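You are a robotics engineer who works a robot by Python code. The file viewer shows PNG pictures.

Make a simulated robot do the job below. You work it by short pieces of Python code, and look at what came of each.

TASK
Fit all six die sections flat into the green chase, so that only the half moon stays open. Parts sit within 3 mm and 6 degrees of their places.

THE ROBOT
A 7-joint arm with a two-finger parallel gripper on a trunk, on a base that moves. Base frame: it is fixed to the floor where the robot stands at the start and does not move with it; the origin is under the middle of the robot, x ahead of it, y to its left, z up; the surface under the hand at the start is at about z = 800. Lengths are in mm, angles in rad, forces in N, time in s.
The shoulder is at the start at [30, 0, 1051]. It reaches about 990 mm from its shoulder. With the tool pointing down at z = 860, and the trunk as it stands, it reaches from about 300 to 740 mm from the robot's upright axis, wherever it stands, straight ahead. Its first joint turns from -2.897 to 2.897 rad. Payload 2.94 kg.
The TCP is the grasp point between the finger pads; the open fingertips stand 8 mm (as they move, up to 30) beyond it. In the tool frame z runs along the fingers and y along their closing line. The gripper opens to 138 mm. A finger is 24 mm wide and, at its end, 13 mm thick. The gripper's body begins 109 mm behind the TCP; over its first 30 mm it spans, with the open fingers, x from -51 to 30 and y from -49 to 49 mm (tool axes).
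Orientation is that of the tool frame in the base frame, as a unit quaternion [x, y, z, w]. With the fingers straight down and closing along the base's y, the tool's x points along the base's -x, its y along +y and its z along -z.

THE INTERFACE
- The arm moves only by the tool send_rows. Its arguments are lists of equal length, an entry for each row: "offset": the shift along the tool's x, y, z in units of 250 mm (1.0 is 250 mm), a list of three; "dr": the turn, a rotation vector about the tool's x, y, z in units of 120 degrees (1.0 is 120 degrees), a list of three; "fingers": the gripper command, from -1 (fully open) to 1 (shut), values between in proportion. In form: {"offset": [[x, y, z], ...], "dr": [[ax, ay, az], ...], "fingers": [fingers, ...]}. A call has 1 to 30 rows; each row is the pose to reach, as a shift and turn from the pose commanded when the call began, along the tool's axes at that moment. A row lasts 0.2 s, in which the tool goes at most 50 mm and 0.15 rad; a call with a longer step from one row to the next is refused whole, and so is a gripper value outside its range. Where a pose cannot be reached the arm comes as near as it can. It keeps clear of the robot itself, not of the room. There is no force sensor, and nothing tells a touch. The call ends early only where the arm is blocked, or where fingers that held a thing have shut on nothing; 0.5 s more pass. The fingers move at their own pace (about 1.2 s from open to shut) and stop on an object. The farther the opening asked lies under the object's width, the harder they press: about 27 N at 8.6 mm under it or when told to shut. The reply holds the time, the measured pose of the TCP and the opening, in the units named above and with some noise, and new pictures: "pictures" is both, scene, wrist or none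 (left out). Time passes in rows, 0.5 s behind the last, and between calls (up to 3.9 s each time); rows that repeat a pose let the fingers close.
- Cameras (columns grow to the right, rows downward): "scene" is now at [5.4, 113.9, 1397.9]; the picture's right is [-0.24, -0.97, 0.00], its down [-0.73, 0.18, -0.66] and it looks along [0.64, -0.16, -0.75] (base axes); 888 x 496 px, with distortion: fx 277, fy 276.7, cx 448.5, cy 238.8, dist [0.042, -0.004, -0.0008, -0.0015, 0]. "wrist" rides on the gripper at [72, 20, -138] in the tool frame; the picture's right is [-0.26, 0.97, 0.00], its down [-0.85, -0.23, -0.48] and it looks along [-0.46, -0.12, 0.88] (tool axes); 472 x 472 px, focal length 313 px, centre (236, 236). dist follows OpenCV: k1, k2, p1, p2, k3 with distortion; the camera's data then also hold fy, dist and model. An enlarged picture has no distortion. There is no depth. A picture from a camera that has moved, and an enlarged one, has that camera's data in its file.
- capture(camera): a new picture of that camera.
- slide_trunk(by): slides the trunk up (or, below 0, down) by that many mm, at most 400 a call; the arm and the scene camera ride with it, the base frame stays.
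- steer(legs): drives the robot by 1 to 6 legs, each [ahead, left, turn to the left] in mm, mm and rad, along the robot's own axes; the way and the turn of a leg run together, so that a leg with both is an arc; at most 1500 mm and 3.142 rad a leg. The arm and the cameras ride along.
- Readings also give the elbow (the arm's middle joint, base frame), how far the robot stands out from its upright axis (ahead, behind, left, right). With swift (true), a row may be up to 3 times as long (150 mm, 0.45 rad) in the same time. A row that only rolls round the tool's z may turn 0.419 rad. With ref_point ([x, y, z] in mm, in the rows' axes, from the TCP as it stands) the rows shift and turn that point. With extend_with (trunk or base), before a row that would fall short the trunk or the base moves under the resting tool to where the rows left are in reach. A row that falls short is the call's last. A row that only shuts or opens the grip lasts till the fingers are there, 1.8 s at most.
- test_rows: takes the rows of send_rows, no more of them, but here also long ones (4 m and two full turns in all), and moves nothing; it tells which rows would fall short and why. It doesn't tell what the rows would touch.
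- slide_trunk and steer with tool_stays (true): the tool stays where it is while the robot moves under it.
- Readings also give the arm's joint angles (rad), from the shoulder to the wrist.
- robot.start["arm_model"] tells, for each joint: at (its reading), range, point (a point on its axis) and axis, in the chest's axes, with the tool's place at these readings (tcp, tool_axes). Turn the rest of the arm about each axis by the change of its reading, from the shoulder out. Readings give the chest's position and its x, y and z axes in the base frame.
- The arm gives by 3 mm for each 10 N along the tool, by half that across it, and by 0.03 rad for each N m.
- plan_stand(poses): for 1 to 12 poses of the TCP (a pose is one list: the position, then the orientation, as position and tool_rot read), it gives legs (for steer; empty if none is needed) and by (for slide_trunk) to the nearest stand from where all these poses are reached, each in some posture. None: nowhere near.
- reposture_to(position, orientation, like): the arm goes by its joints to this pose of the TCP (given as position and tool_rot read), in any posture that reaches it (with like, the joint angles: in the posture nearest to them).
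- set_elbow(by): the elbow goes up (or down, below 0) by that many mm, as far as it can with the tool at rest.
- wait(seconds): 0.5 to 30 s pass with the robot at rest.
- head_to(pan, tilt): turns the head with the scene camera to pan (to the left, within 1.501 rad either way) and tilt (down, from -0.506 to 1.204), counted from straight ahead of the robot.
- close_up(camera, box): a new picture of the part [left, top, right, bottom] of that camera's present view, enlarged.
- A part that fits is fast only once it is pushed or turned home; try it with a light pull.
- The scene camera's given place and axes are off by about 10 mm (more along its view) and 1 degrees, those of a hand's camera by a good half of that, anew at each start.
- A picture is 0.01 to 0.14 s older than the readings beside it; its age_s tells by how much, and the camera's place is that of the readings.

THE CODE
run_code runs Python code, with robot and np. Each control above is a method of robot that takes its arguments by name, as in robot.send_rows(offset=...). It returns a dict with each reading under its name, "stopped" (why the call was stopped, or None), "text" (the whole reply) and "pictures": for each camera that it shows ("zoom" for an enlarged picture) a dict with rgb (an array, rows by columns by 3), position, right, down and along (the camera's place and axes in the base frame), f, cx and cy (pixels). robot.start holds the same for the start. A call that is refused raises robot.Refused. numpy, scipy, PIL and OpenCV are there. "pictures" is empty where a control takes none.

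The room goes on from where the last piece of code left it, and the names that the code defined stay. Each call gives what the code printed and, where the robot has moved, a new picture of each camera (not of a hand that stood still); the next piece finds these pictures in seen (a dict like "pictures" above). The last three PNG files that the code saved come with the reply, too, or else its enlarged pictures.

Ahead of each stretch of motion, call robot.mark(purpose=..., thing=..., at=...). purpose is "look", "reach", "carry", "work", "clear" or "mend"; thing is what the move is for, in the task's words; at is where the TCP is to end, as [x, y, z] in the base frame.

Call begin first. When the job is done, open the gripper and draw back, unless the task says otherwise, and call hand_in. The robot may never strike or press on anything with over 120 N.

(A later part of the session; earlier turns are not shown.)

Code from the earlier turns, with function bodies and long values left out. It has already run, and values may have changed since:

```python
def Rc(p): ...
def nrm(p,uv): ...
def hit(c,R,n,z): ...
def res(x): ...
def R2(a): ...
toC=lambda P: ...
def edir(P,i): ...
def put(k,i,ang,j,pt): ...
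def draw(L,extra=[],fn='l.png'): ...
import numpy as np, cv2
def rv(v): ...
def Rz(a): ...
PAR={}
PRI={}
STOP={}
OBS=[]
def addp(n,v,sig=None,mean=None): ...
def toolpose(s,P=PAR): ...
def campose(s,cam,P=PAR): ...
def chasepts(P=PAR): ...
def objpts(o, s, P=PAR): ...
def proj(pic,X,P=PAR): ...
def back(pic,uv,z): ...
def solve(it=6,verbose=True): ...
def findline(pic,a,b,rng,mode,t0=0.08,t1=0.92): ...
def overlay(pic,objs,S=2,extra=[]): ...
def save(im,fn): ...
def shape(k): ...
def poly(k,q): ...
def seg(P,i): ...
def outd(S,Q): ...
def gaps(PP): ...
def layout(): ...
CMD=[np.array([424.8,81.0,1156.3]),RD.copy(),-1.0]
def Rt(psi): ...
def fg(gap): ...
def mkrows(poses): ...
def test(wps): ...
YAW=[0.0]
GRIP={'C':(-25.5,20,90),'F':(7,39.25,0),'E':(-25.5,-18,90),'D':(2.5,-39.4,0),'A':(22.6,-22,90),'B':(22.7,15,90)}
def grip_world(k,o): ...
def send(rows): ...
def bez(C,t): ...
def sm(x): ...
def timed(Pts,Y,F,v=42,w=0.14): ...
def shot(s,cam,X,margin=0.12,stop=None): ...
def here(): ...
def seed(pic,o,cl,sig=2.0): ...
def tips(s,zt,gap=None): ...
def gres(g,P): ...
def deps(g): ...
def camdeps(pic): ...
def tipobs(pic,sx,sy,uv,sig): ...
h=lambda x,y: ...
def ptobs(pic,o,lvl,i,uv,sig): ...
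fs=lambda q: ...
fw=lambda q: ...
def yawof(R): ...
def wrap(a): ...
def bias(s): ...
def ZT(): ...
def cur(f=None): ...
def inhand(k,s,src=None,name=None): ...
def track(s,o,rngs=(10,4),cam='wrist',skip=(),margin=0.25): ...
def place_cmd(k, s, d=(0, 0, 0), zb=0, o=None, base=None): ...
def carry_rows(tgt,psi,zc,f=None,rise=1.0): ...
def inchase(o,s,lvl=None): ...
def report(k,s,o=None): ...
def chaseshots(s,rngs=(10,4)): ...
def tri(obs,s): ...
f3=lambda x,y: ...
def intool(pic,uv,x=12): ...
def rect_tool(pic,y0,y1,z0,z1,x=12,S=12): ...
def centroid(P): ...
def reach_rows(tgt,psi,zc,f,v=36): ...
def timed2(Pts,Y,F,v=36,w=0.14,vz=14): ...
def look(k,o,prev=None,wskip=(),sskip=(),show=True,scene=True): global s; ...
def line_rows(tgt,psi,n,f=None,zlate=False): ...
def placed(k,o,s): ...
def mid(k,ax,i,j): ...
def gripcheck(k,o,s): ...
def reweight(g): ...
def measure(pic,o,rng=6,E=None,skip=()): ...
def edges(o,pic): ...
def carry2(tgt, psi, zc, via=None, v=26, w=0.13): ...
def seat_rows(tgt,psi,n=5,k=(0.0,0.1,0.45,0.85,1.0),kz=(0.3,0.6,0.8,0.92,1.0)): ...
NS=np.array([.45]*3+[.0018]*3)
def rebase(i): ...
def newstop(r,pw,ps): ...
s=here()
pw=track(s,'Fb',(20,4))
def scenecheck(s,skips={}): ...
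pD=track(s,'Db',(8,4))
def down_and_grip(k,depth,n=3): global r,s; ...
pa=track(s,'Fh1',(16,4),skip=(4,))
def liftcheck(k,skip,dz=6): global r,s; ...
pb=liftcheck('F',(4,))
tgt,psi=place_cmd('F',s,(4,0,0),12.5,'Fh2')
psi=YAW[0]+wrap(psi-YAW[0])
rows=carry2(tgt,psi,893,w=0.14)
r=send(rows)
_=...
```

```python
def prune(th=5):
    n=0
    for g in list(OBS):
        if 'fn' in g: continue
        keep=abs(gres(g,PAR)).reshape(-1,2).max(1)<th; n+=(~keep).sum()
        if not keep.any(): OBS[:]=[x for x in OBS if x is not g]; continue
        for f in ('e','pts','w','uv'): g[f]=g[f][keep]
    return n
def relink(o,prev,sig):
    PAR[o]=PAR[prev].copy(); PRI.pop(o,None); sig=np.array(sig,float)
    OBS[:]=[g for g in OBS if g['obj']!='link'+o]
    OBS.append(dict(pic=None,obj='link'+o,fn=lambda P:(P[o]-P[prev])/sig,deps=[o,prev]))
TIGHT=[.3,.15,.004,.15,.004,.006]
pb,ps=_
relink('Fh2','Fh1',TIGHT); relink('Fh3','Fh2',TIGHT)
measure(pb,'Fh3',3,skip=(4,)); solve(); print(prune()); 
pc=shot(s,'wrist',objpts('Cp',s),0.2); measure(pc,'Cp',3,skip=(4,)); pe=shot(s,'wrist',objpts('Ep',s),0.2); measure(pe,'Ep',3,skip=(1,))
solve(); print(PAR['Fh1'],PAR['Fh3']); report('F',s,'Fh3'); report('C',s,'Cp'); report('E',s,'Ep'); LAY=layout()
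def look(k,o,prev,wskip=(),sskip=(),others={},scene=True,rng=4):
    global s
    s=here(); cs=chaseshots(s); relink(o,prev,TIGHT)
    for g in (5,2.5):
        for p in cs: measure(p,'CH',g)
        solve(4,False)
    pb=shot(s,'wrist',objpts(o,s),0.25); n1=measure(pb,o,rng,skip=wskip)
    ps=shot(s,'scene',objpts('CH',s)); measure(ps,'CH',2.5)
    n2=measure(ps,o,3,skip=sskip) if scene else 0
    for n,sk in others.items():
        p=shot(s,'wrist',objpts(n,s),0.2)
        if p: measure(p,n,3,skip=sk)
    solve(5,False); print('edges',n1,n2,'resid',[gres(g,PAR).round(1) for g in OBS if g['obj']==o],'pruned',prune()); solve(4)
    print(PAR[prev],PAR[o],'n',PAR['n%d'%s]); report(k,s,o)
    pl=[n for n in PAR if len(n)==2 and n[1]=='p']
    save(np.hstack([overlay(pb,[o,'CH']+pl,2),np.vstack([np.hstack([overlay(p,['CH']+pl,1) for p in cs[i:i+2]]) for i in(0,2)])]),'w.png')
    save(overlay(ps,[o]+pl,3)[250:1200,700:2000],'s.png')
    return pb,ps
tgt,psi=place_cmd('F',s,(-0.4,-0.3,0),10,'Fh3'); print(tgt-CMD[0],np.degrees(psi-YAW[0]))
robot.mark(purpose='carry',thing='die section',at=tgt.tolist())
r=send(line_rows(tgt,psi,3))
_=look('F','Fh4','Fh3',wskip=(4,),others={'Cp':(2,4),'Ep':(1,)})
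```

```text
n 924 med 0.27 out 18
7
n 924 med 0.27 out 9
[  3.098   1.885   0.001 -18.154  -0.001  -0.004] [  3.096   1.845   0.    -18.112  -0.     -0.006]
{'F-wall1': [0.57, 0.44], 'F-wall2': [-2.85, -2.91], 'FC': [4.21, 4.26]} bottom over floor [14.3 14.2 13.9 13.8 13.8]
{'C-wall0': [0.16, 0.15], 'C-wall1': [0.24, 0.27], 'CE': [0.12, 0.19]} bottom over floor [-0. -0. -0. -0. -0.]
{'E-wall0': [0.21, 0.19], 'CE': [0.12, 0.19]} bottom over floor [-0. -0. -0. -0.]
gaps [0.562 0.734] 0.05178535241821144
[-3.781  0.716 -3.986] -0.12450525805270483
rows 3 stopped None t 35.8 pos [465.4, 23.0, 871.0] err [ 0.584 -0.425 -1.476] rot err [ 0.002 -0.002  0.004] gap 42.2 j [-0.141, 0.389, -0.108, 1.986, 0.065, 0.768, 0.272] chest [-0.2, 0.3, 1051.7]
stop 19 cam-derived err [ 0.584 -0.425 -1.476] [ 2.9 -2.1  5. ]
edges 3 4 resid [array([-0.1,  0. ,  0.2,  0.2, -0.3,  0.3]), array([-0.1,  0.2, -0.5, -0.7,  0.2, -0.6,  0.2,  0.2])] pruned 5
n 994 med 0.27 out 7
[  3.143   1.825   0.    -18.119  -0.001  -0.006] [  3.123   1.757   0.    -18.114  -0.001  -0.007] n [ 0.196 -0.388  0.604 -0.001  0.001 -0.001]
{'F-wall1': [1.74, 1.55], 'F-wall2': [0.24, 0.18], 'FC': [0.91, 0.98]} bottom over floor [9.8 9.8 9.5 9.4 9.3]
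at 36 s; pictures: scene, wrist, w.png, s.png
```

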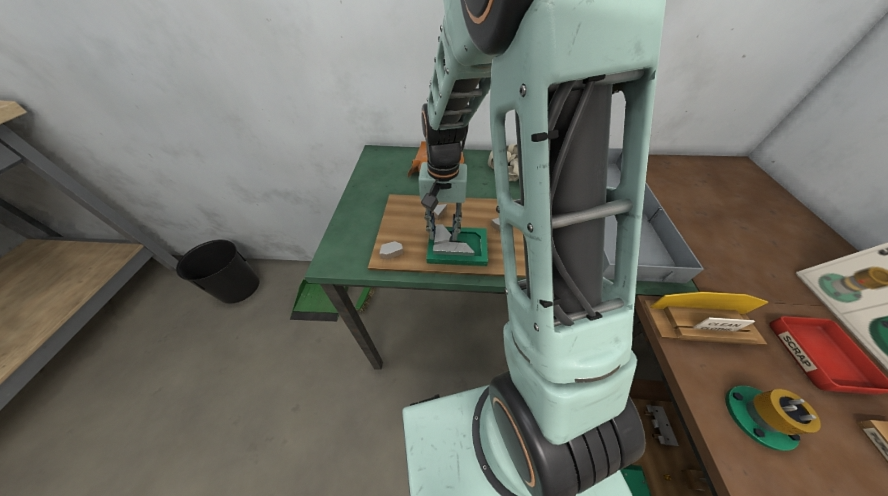

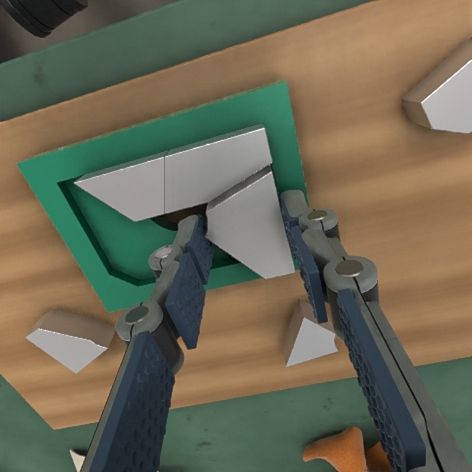

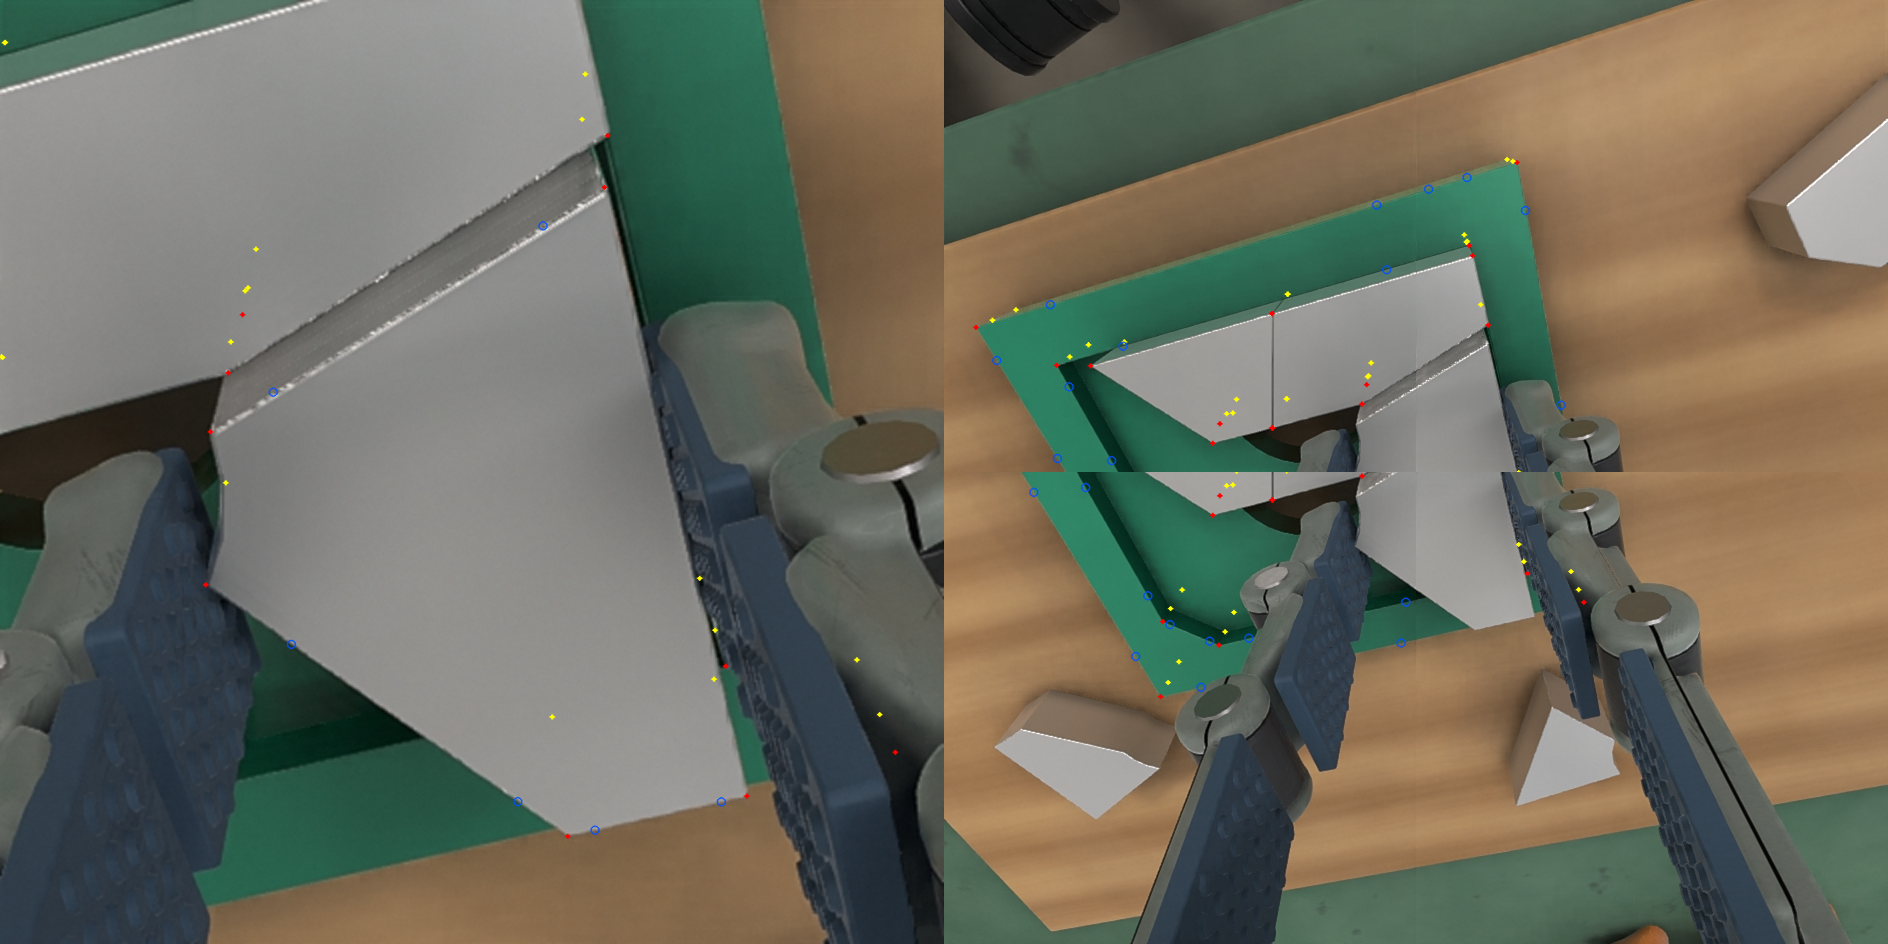

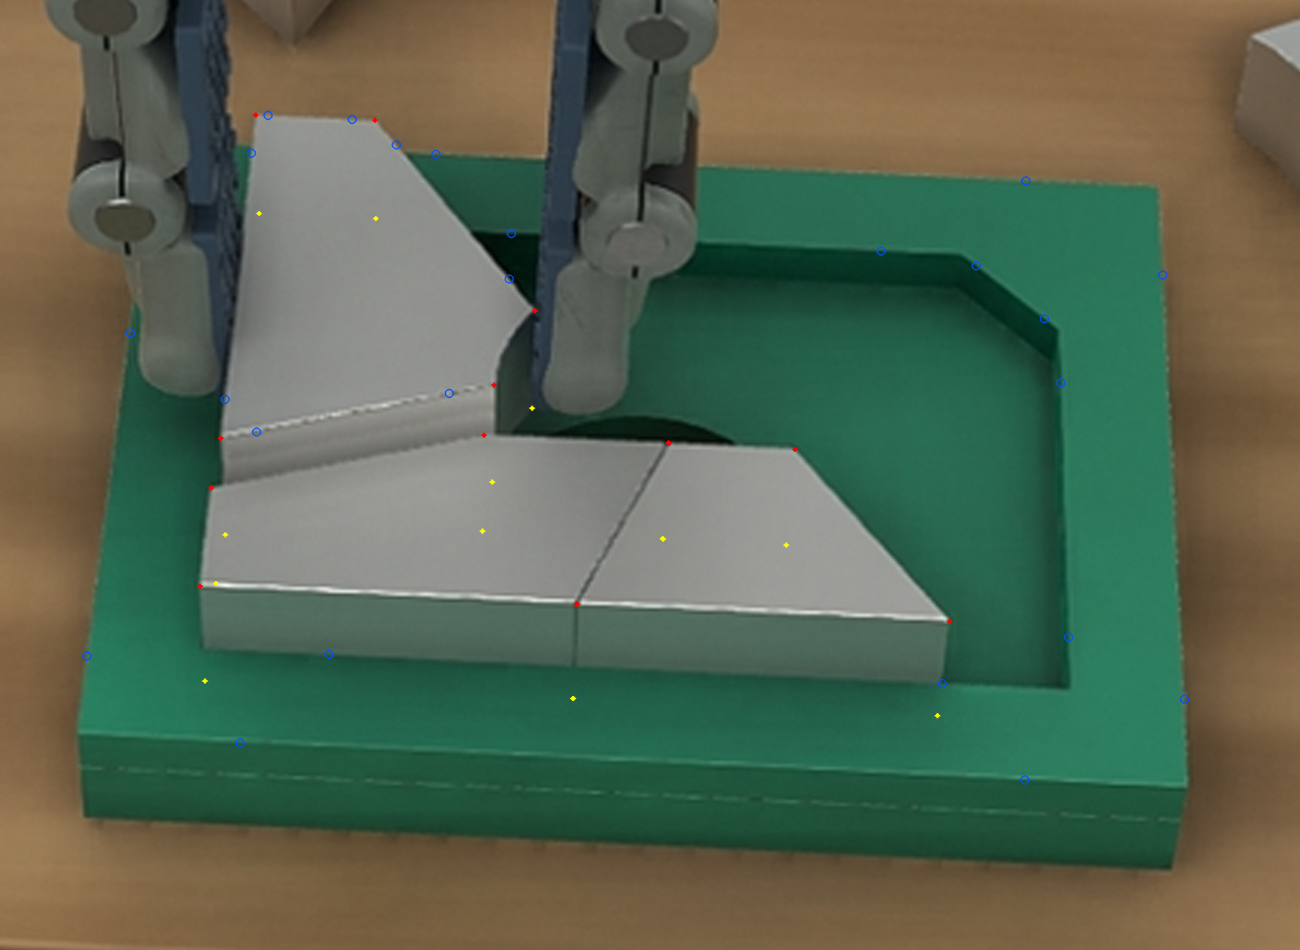

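```python
def nudge(dx,dy,dzs,dyaw=0,f=None,fr=None):
    c=np.array(cur(f)); d=R2(PAR['CH'][2])@np.array([dx,dy]); fr=fr or [1]*len(dzs)
    return [(*(c[:2]+d*a),c[2]+z,c[3]+dyaw*a,c[4]) for z,a in zip(dzs,fr)]
rows=nudge(-0.8,0.4,[0,-0.7,-2.2,-4.0],-0.002)
robot.mark(purpose='carry',thing='die section',at=list(rows[-1][:3]))
r=send(rows)
_=look('F','Fh5','Fh4',wskip=(4,),others={'Cp':(2,4),'Ep':(1,)})
```

```text
rows 4 stopped None t 36.8 pos [464.7, 23.4, 868.2] err [ 0.543 -0.63  -0.276] rot err [ 0.002 -0.     0.006] gap 42.2 j [-0.141, 0.394, -0.106, 1.991, 0.065, 0.757, 0.272] chest [-0.2, 0.3, 1051.7]
stop 20 cam-derived err [ 0.543 -0.63  -0.276] [ 2.6 -0.6  6.1]
edges 3 4 resid [array([-0.2,  0.1,  0.5,  0.4, -0.5,  1.3]), array([ 0.1,  0.3, -0.6, -0.7,  0.5, -1.4,  0.6,  0.2])] pruned 5
n 1064 med 0.26 out 7
[  3.202   1.744  -0.    -18.169  -0.003  -0.008] [  3.265   1.717  -0.001 -18.198  -0.003  -0.008] n [ 0.227 -0.37   0.072 -0.001  0.001 -0.001]
{'F-wall1': [1.61, 1.49], 'F-wall2': [0.85, 0.84], 'FC': [0.36, 0.36]} bottom over floor [6.3 6.3 6.1 6.  5.9]
at 37 s; pictures: scene, wrist, w.png, s.png
```

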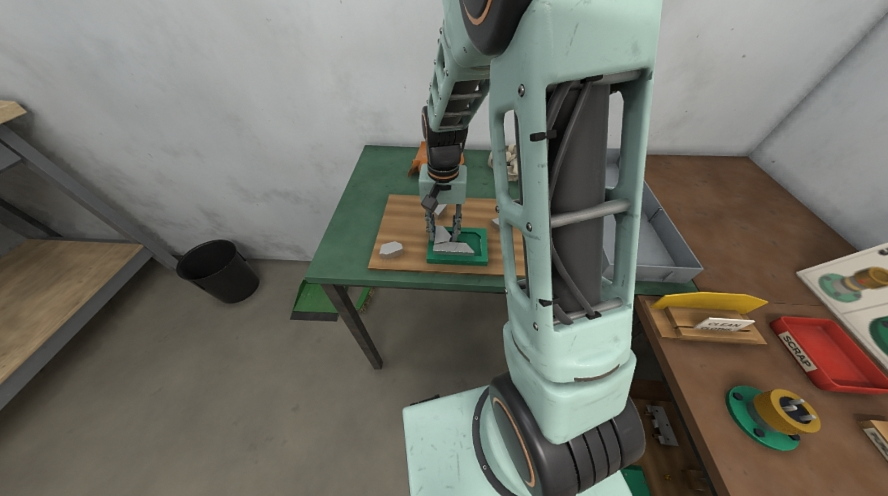

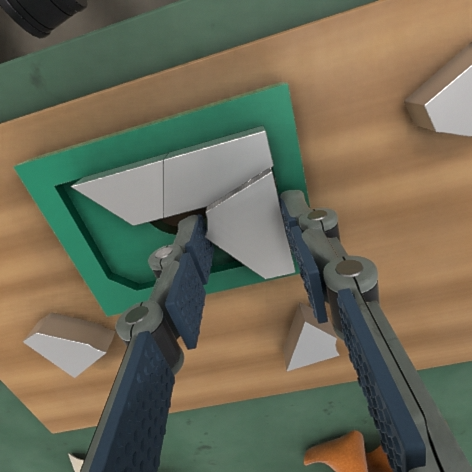

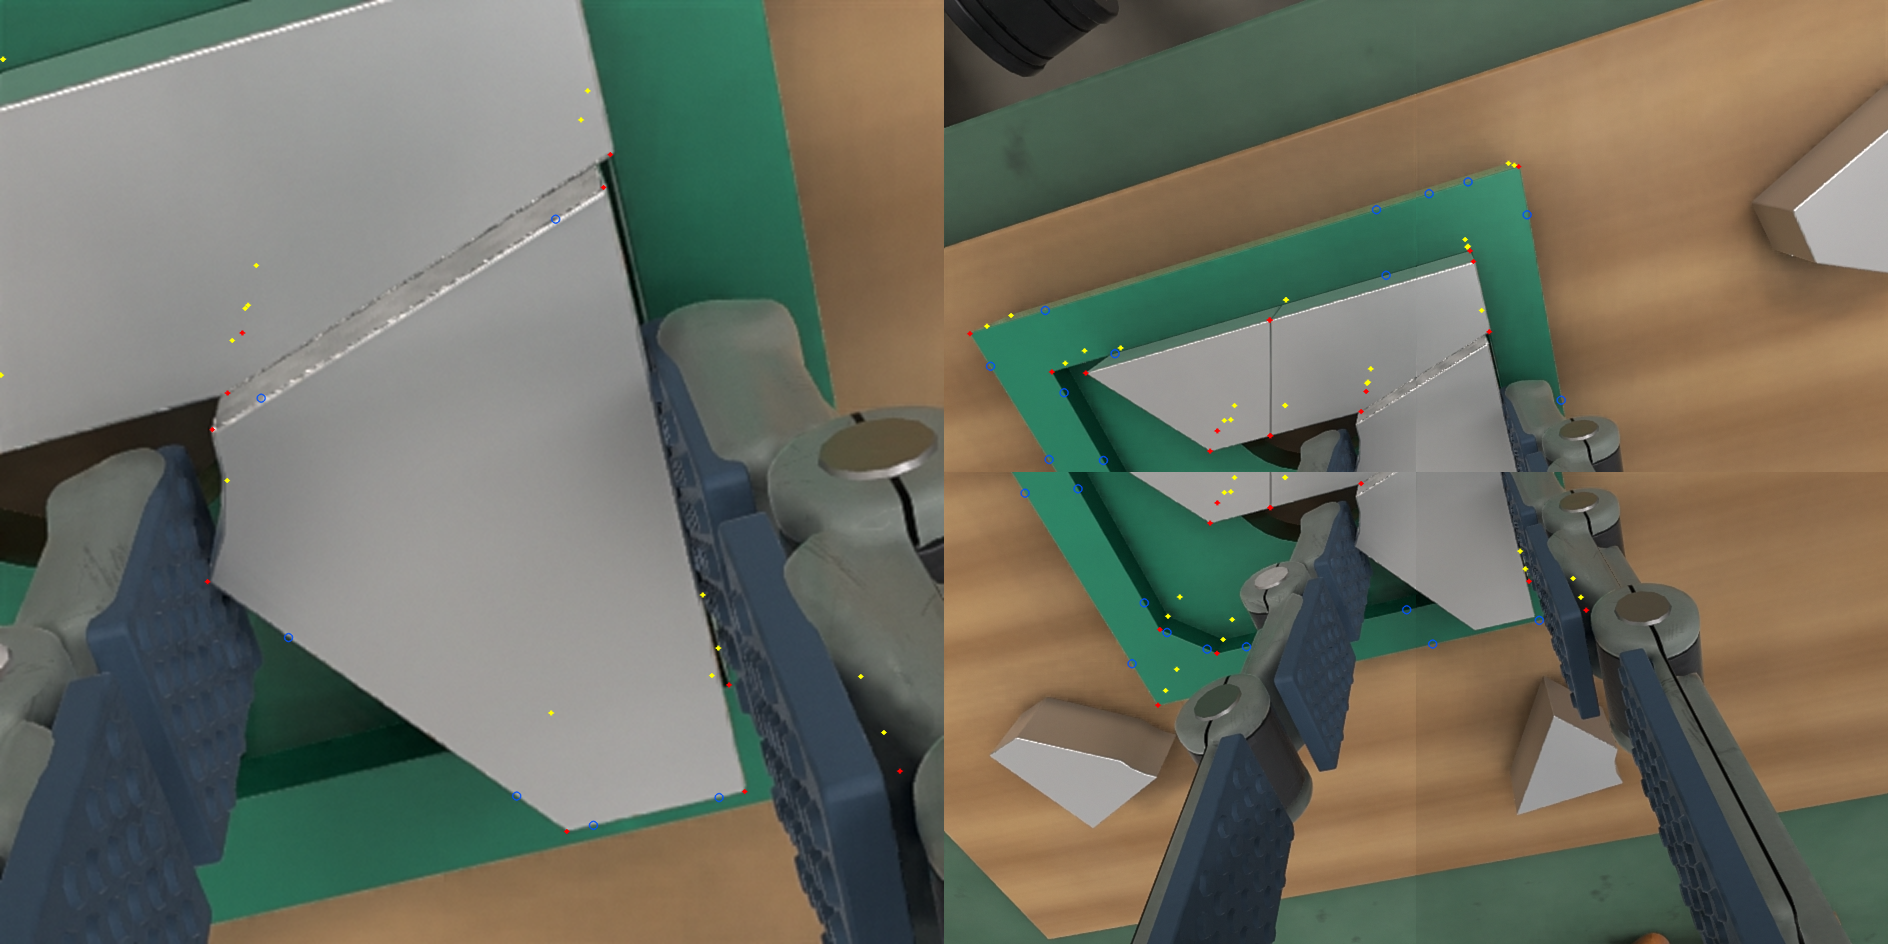

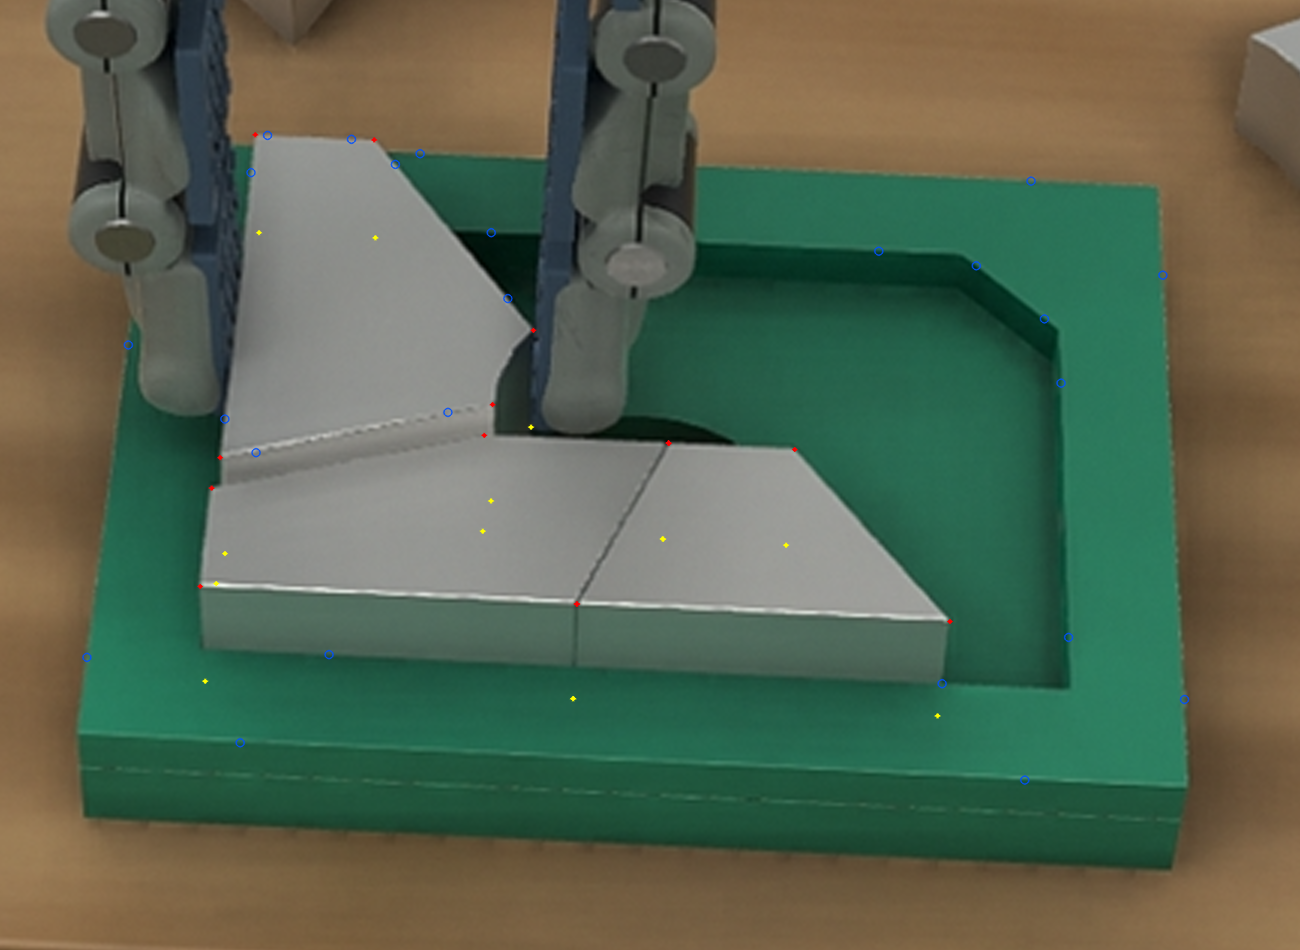

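```python
rows=nudge(-0.2,2.0,[-2,-4,-5.2,-6.0],-0.001,fr=[0.5,1,1,1])
robot.mark(purpose='carry',thing='die section',at=list(rows[-1][:3]))
r=send(rows)
_=look('F','Fh6','Fh5',wskip=(4,3),sskip=(3,),others={'Cp':(2,4),'Ep':(1,)})
```

```text
rows 4 stopped None t 37.8 pos [464.4, 24.4, 862.8] err [-0.116 -1.607  0.324] rot err [0.    0.002 0.001] gap 42.2 j [-0.147, 0.407, -0.108, 1.991, 0.065, 0.745, 0.283] chest [-0.4, 0.1, 1051.7]
stop 21 cam-derived err [-0.116 -1.607  0.324] [1.  1.6 0.9]
edges 2 3 resid [array([-0. ,  0.2,  0.1,  0.2]), array([-0.1, -0. , -0.3, -0.4, -0.1, -0.2])] pruned 2
n 1138 med 0.26 out 7
[  3.261   1.742  -0.001 -18.181  -0.003  -0.008] [  3.262   1.781  -0.001 -18.17   -0.003  -0.008] n [ 0.344 -0.072 -0.438  0.    -0.001 -0.   ]
{'F-wall1': [0.21, 0.45], 'F-wall2': [1.24, 1.34], 'FC': [0.41, 0.18]} bottom over floor [ 0.4  0.4  0.2  0.1 -0. ]
at 38 s; pictures: scene, wrist, w.png, s.png
```

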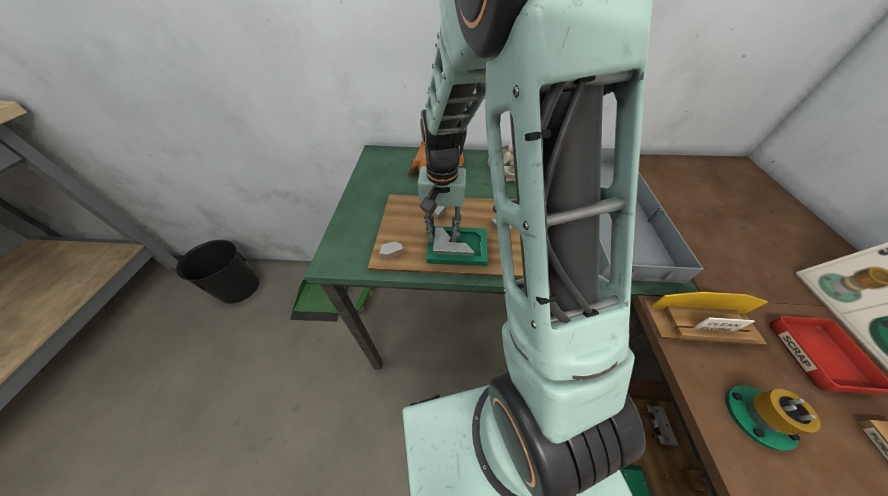

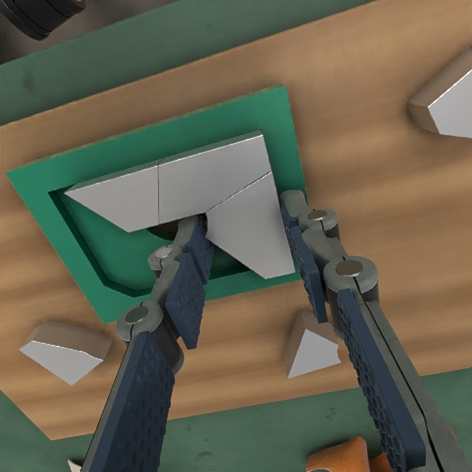

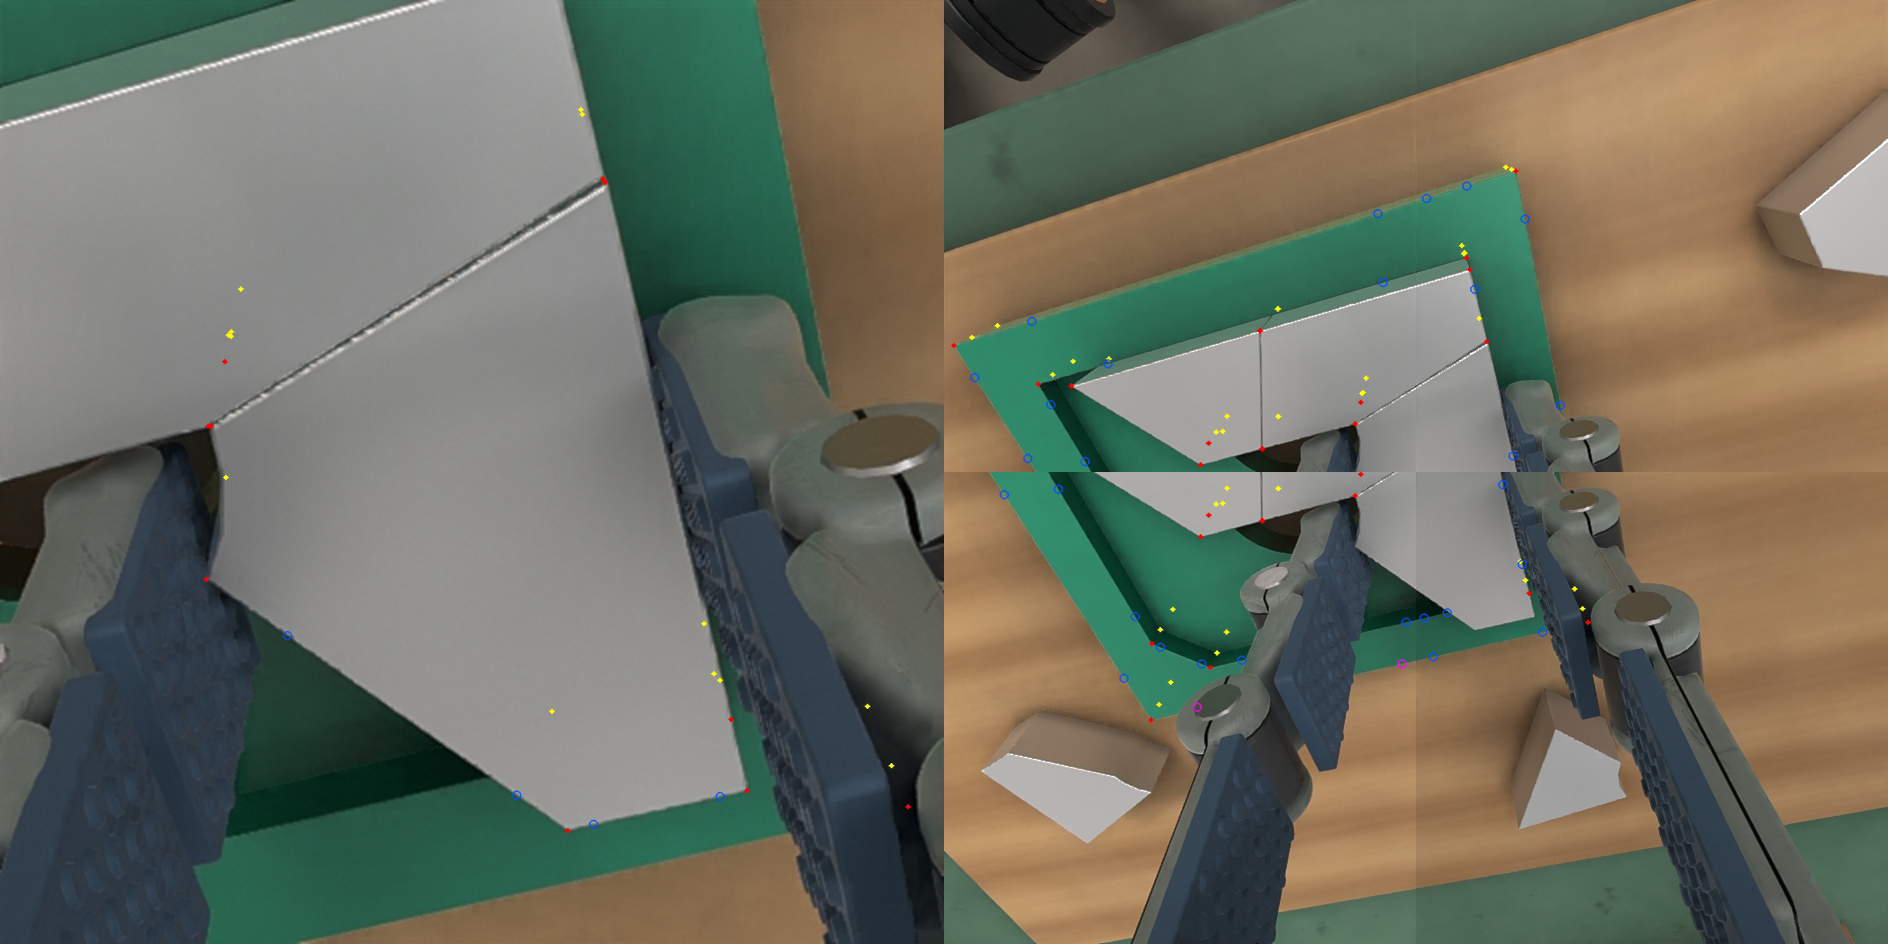

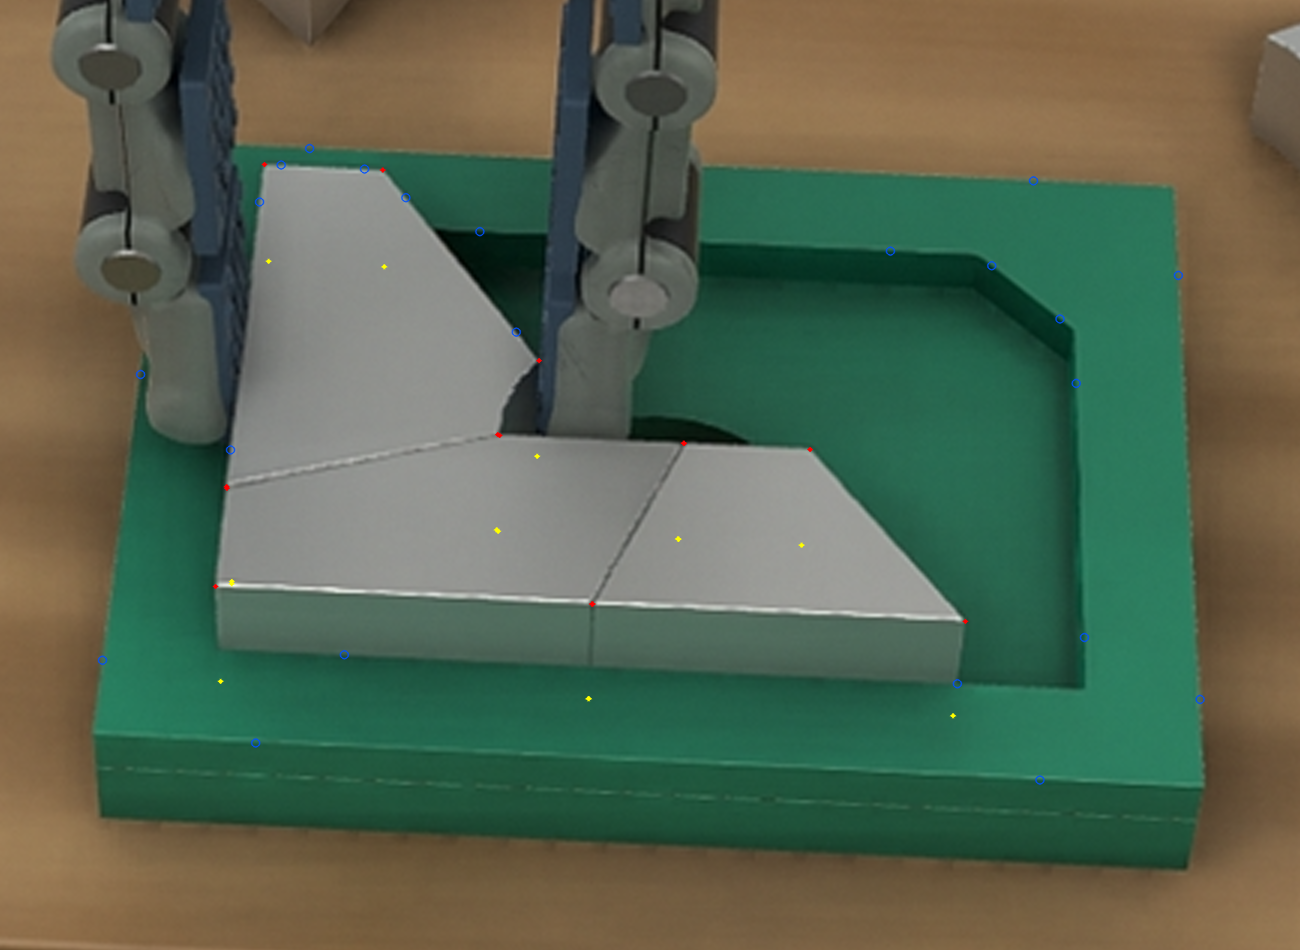

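```python
placed('F','Fh6',s)
GRIP['D']=(3.5,mid('D',1,[0,4],[3]),0); print(poly('D',LAY['D']).round(1).tolist(),inchase('Ep',s).round(1).tolist())
xy,psi=grip_world('D','Db'); BP=np.array([0.,0.5,-1.5])
zg=PAR['z'][:2].sum()-11+ZT(); tgt=np.r_[xy,zg+17]-BP; print(tgt,np.degrees(psi))
robot.mark(purpose='clear',thing='die section',at=CMD[0].tolist())
r=send([cur(fg(56))])
rows=reach_rows(tgt,psi,892,fg(56))
robot.mark(purpose='reach',thing='die section',at=tgt.tolist())
r=send(rows); s=here()
pw=track(s,'Db',(20,4))
ps=scenecheck(s,{'C':(4,2),'E':(1,),'F':(3,)})
gripcheck('D','Db',s)
save(overlay(pw,['Db'],2,tips(s,ZT())),'w.png')
```

```text
[[-39.6, -59.6], [-39.6, -44.3], [-9.9, -22.5], [3.9, -17.9], [9.5, -59.7]] [[-39.9, -42.4], [-40.0, 8.4], [-10.7, -3.3], [-10.7, -21.0]]
[ 507.35  -144.017  868.664] 3.652723334026362
rows 1 stopped None t 38.4 pos [464.1, 25.6, 860.8] err [-0.416 -0.407 -1.676] rot err [0.001 0.004 0.001] gap 56.0 j [-0.148, 0.41, -0.106, 1.99, 0.065, 0.745, 0.286] chest [-0.4, 0.3, 1051.7]
rows 10 stopped None t 40.8 pos [509.3, -144.4, 865.9] err [ 1.95  -0.383 -2.764] rot err [ 0.    -0.002  0.   ] gap 56.0 j [0.225, 0.538, -0.087, 1.754, 0.061, 0.85, -0.407] chest [-0.4, 0.3, 1051.7]
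stop 22 cam-derived err [ 1.95  -0.383 -2.764] [ 0.8 -1.9 -0.4]
Db wrist edges 6 [ 488.926 -146.766   -6.22 ]
n 1186 med 0.26 out 12
{'C-wall0': [0.18, 0.16], 'C-wall1': [0.22, 0.25], 'FC': [0.62, 0.38], 'CE': [0.07, 0.1]} bottom over floor [0. 0. 0. 0. 0.]
{'E-wall0': [0.23, 0.19], 'CE': [0.07, 0.1]} bottom over floor [0. 0. 0. 0.]
{'F-wall1': [0.17, 0.42], 'F-wall2': [1.04, 1.14], 'FC': [0.62, 0.38]} bottom over floor [0. 0. 0. 0. 0.]
need (along pad, closing) [-1.549  0.746] yaw deg 0.01 depth -4.56 axis [ 0.002  0.001 -1.   ]
at 41 s; pictures: scene, wrist, s.png, w.png
```

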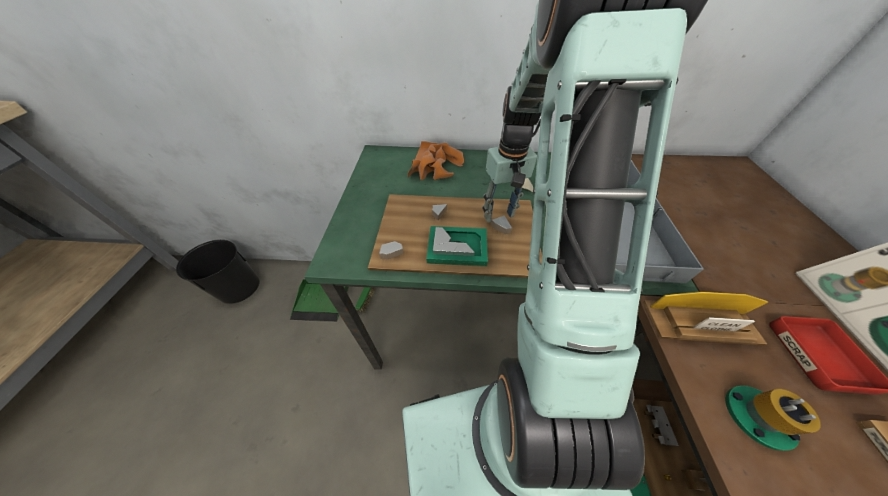

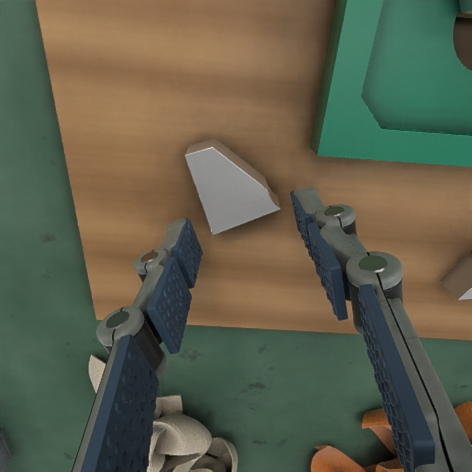

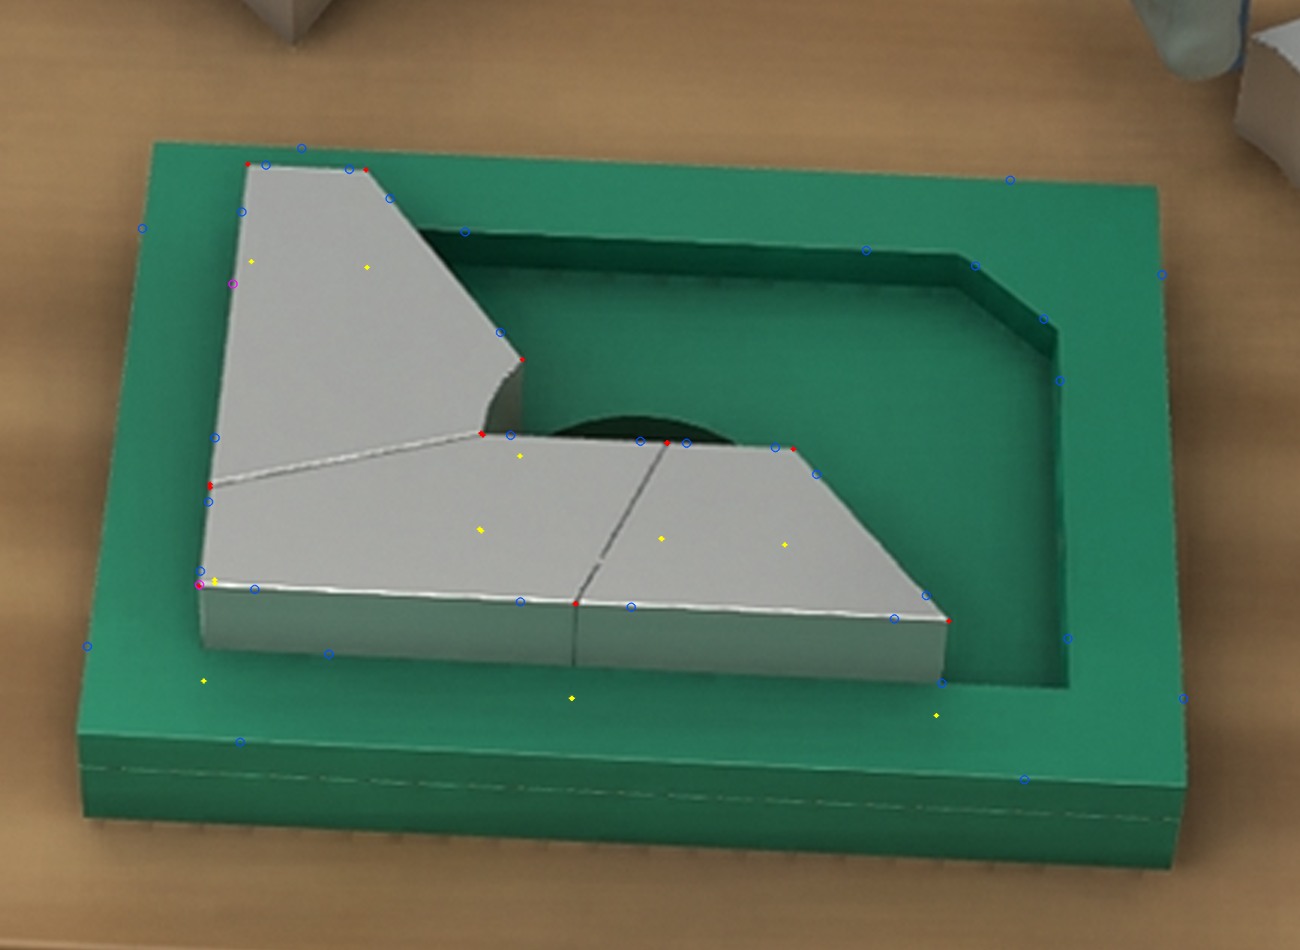

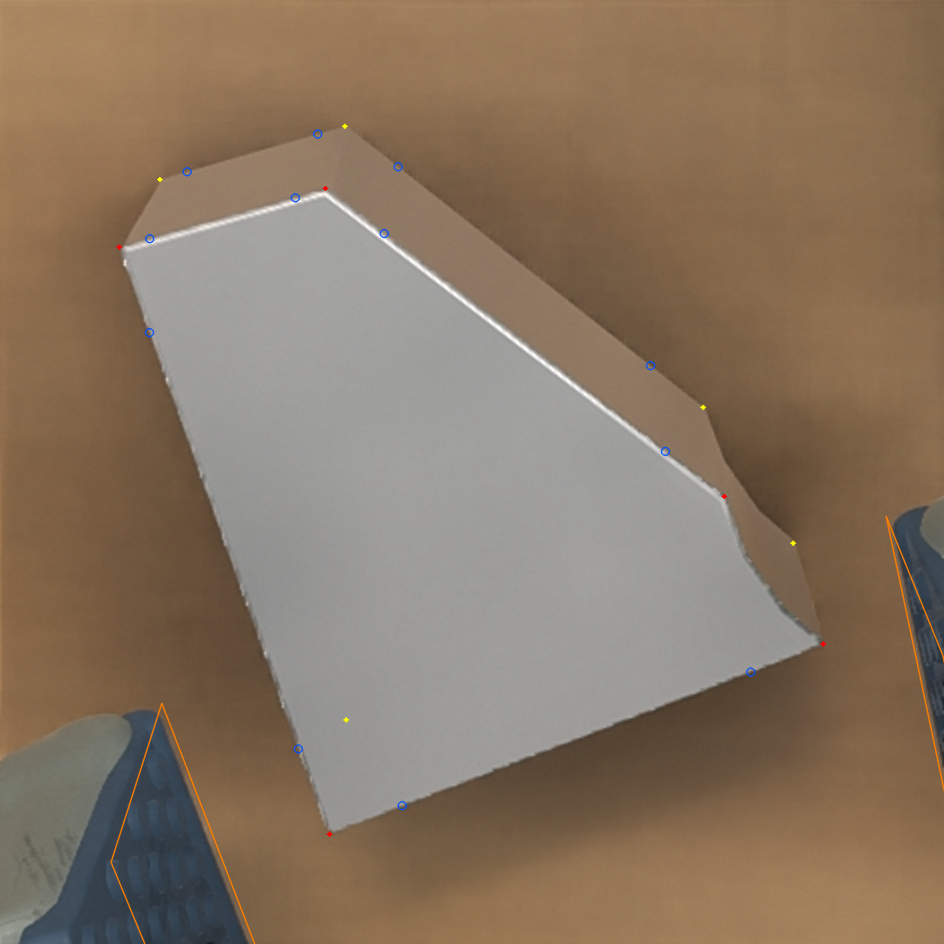

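```python
GRIP['D']=(4.2,mid('D',1,[0,4],[3]),0)
down_and_grip('D',11.3)
pa=track(s,'Dh1',(14,4))
pb=liftcheck('D',())
save(np.hstack([overlay(pa,['Dh1'],2),overlay(pb,['Dh2'],2)]),'w.png')
```

```text
need (along pad, closing) [-0.849  0.741] yaw deg 0.01 depth -4.56 axis [ 0.002  0.001 -1.   ]
rows 3 stopped None t 41.7 pos [507.3, -143.4, 850.9] err [ 0.844 -0.068 -1.906] rot err [ 0.    -0.002  0.   ] gap 56.0 j [0.227, 0.559, -0.086, 1.77, 0.065, 0.813, -0.408] chest [-0.3, 0.3, 1051.7]
stop 23 cam-derived err [ 0.844 -0.068 -1.906] [ 0.9 -2.6  0.6]
Db wrist edges 6 [ 488.917 -146.731   -6.22 ]
need (along pad, closing) [0.512 0.216] yaw deg -0.04 depth 10.32 axis [ 0.003  0.001 -1.   ]
rows 1 stopped None t 42.8 pos [507.2, -143.3, 851.2] err [ 0.744  0.032 -1.606] rot err [ 0.    -0.002  0.   ] gap 42.4 j [0.227, 0.559, -0.086, 1.77, 0.065, 0.813, -0.408] chest [-0.4, 0.3, 1051.7]
stop 24 cam-derived err [ 0.744  0.032 -1.606] [ 1.  -2.8  0.7]
[-18.797  -1.803  -0.001 -18.713  -0.001   0.003]
Dh1 wrist edges 6 [-18.788  -1.824  -0.001 -18.735  -0.      0.003]
rows 2 stopped None t 43.7 pos [507.3, -143.6, 857.0] err [ 0.844 -0.268 -1.806] rot err [ 0.    -0.004  0.   ] gap 42.4 j [0.229, 0.548, -0.086, 1.768, 0.065, 0.824, -0.408] chest [-0.2, 0.2, 1051.6]
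stop 25 cam-derived err [ 0.844 -0.268 -1.806] [ 0.3 -4.5  0.4]
Dh2 wrist edges 6 [-18.775  -1.841  -0.001 -18.795   0.002   0.003]
at 44 s; pictures: scene, wrist, w.png
```

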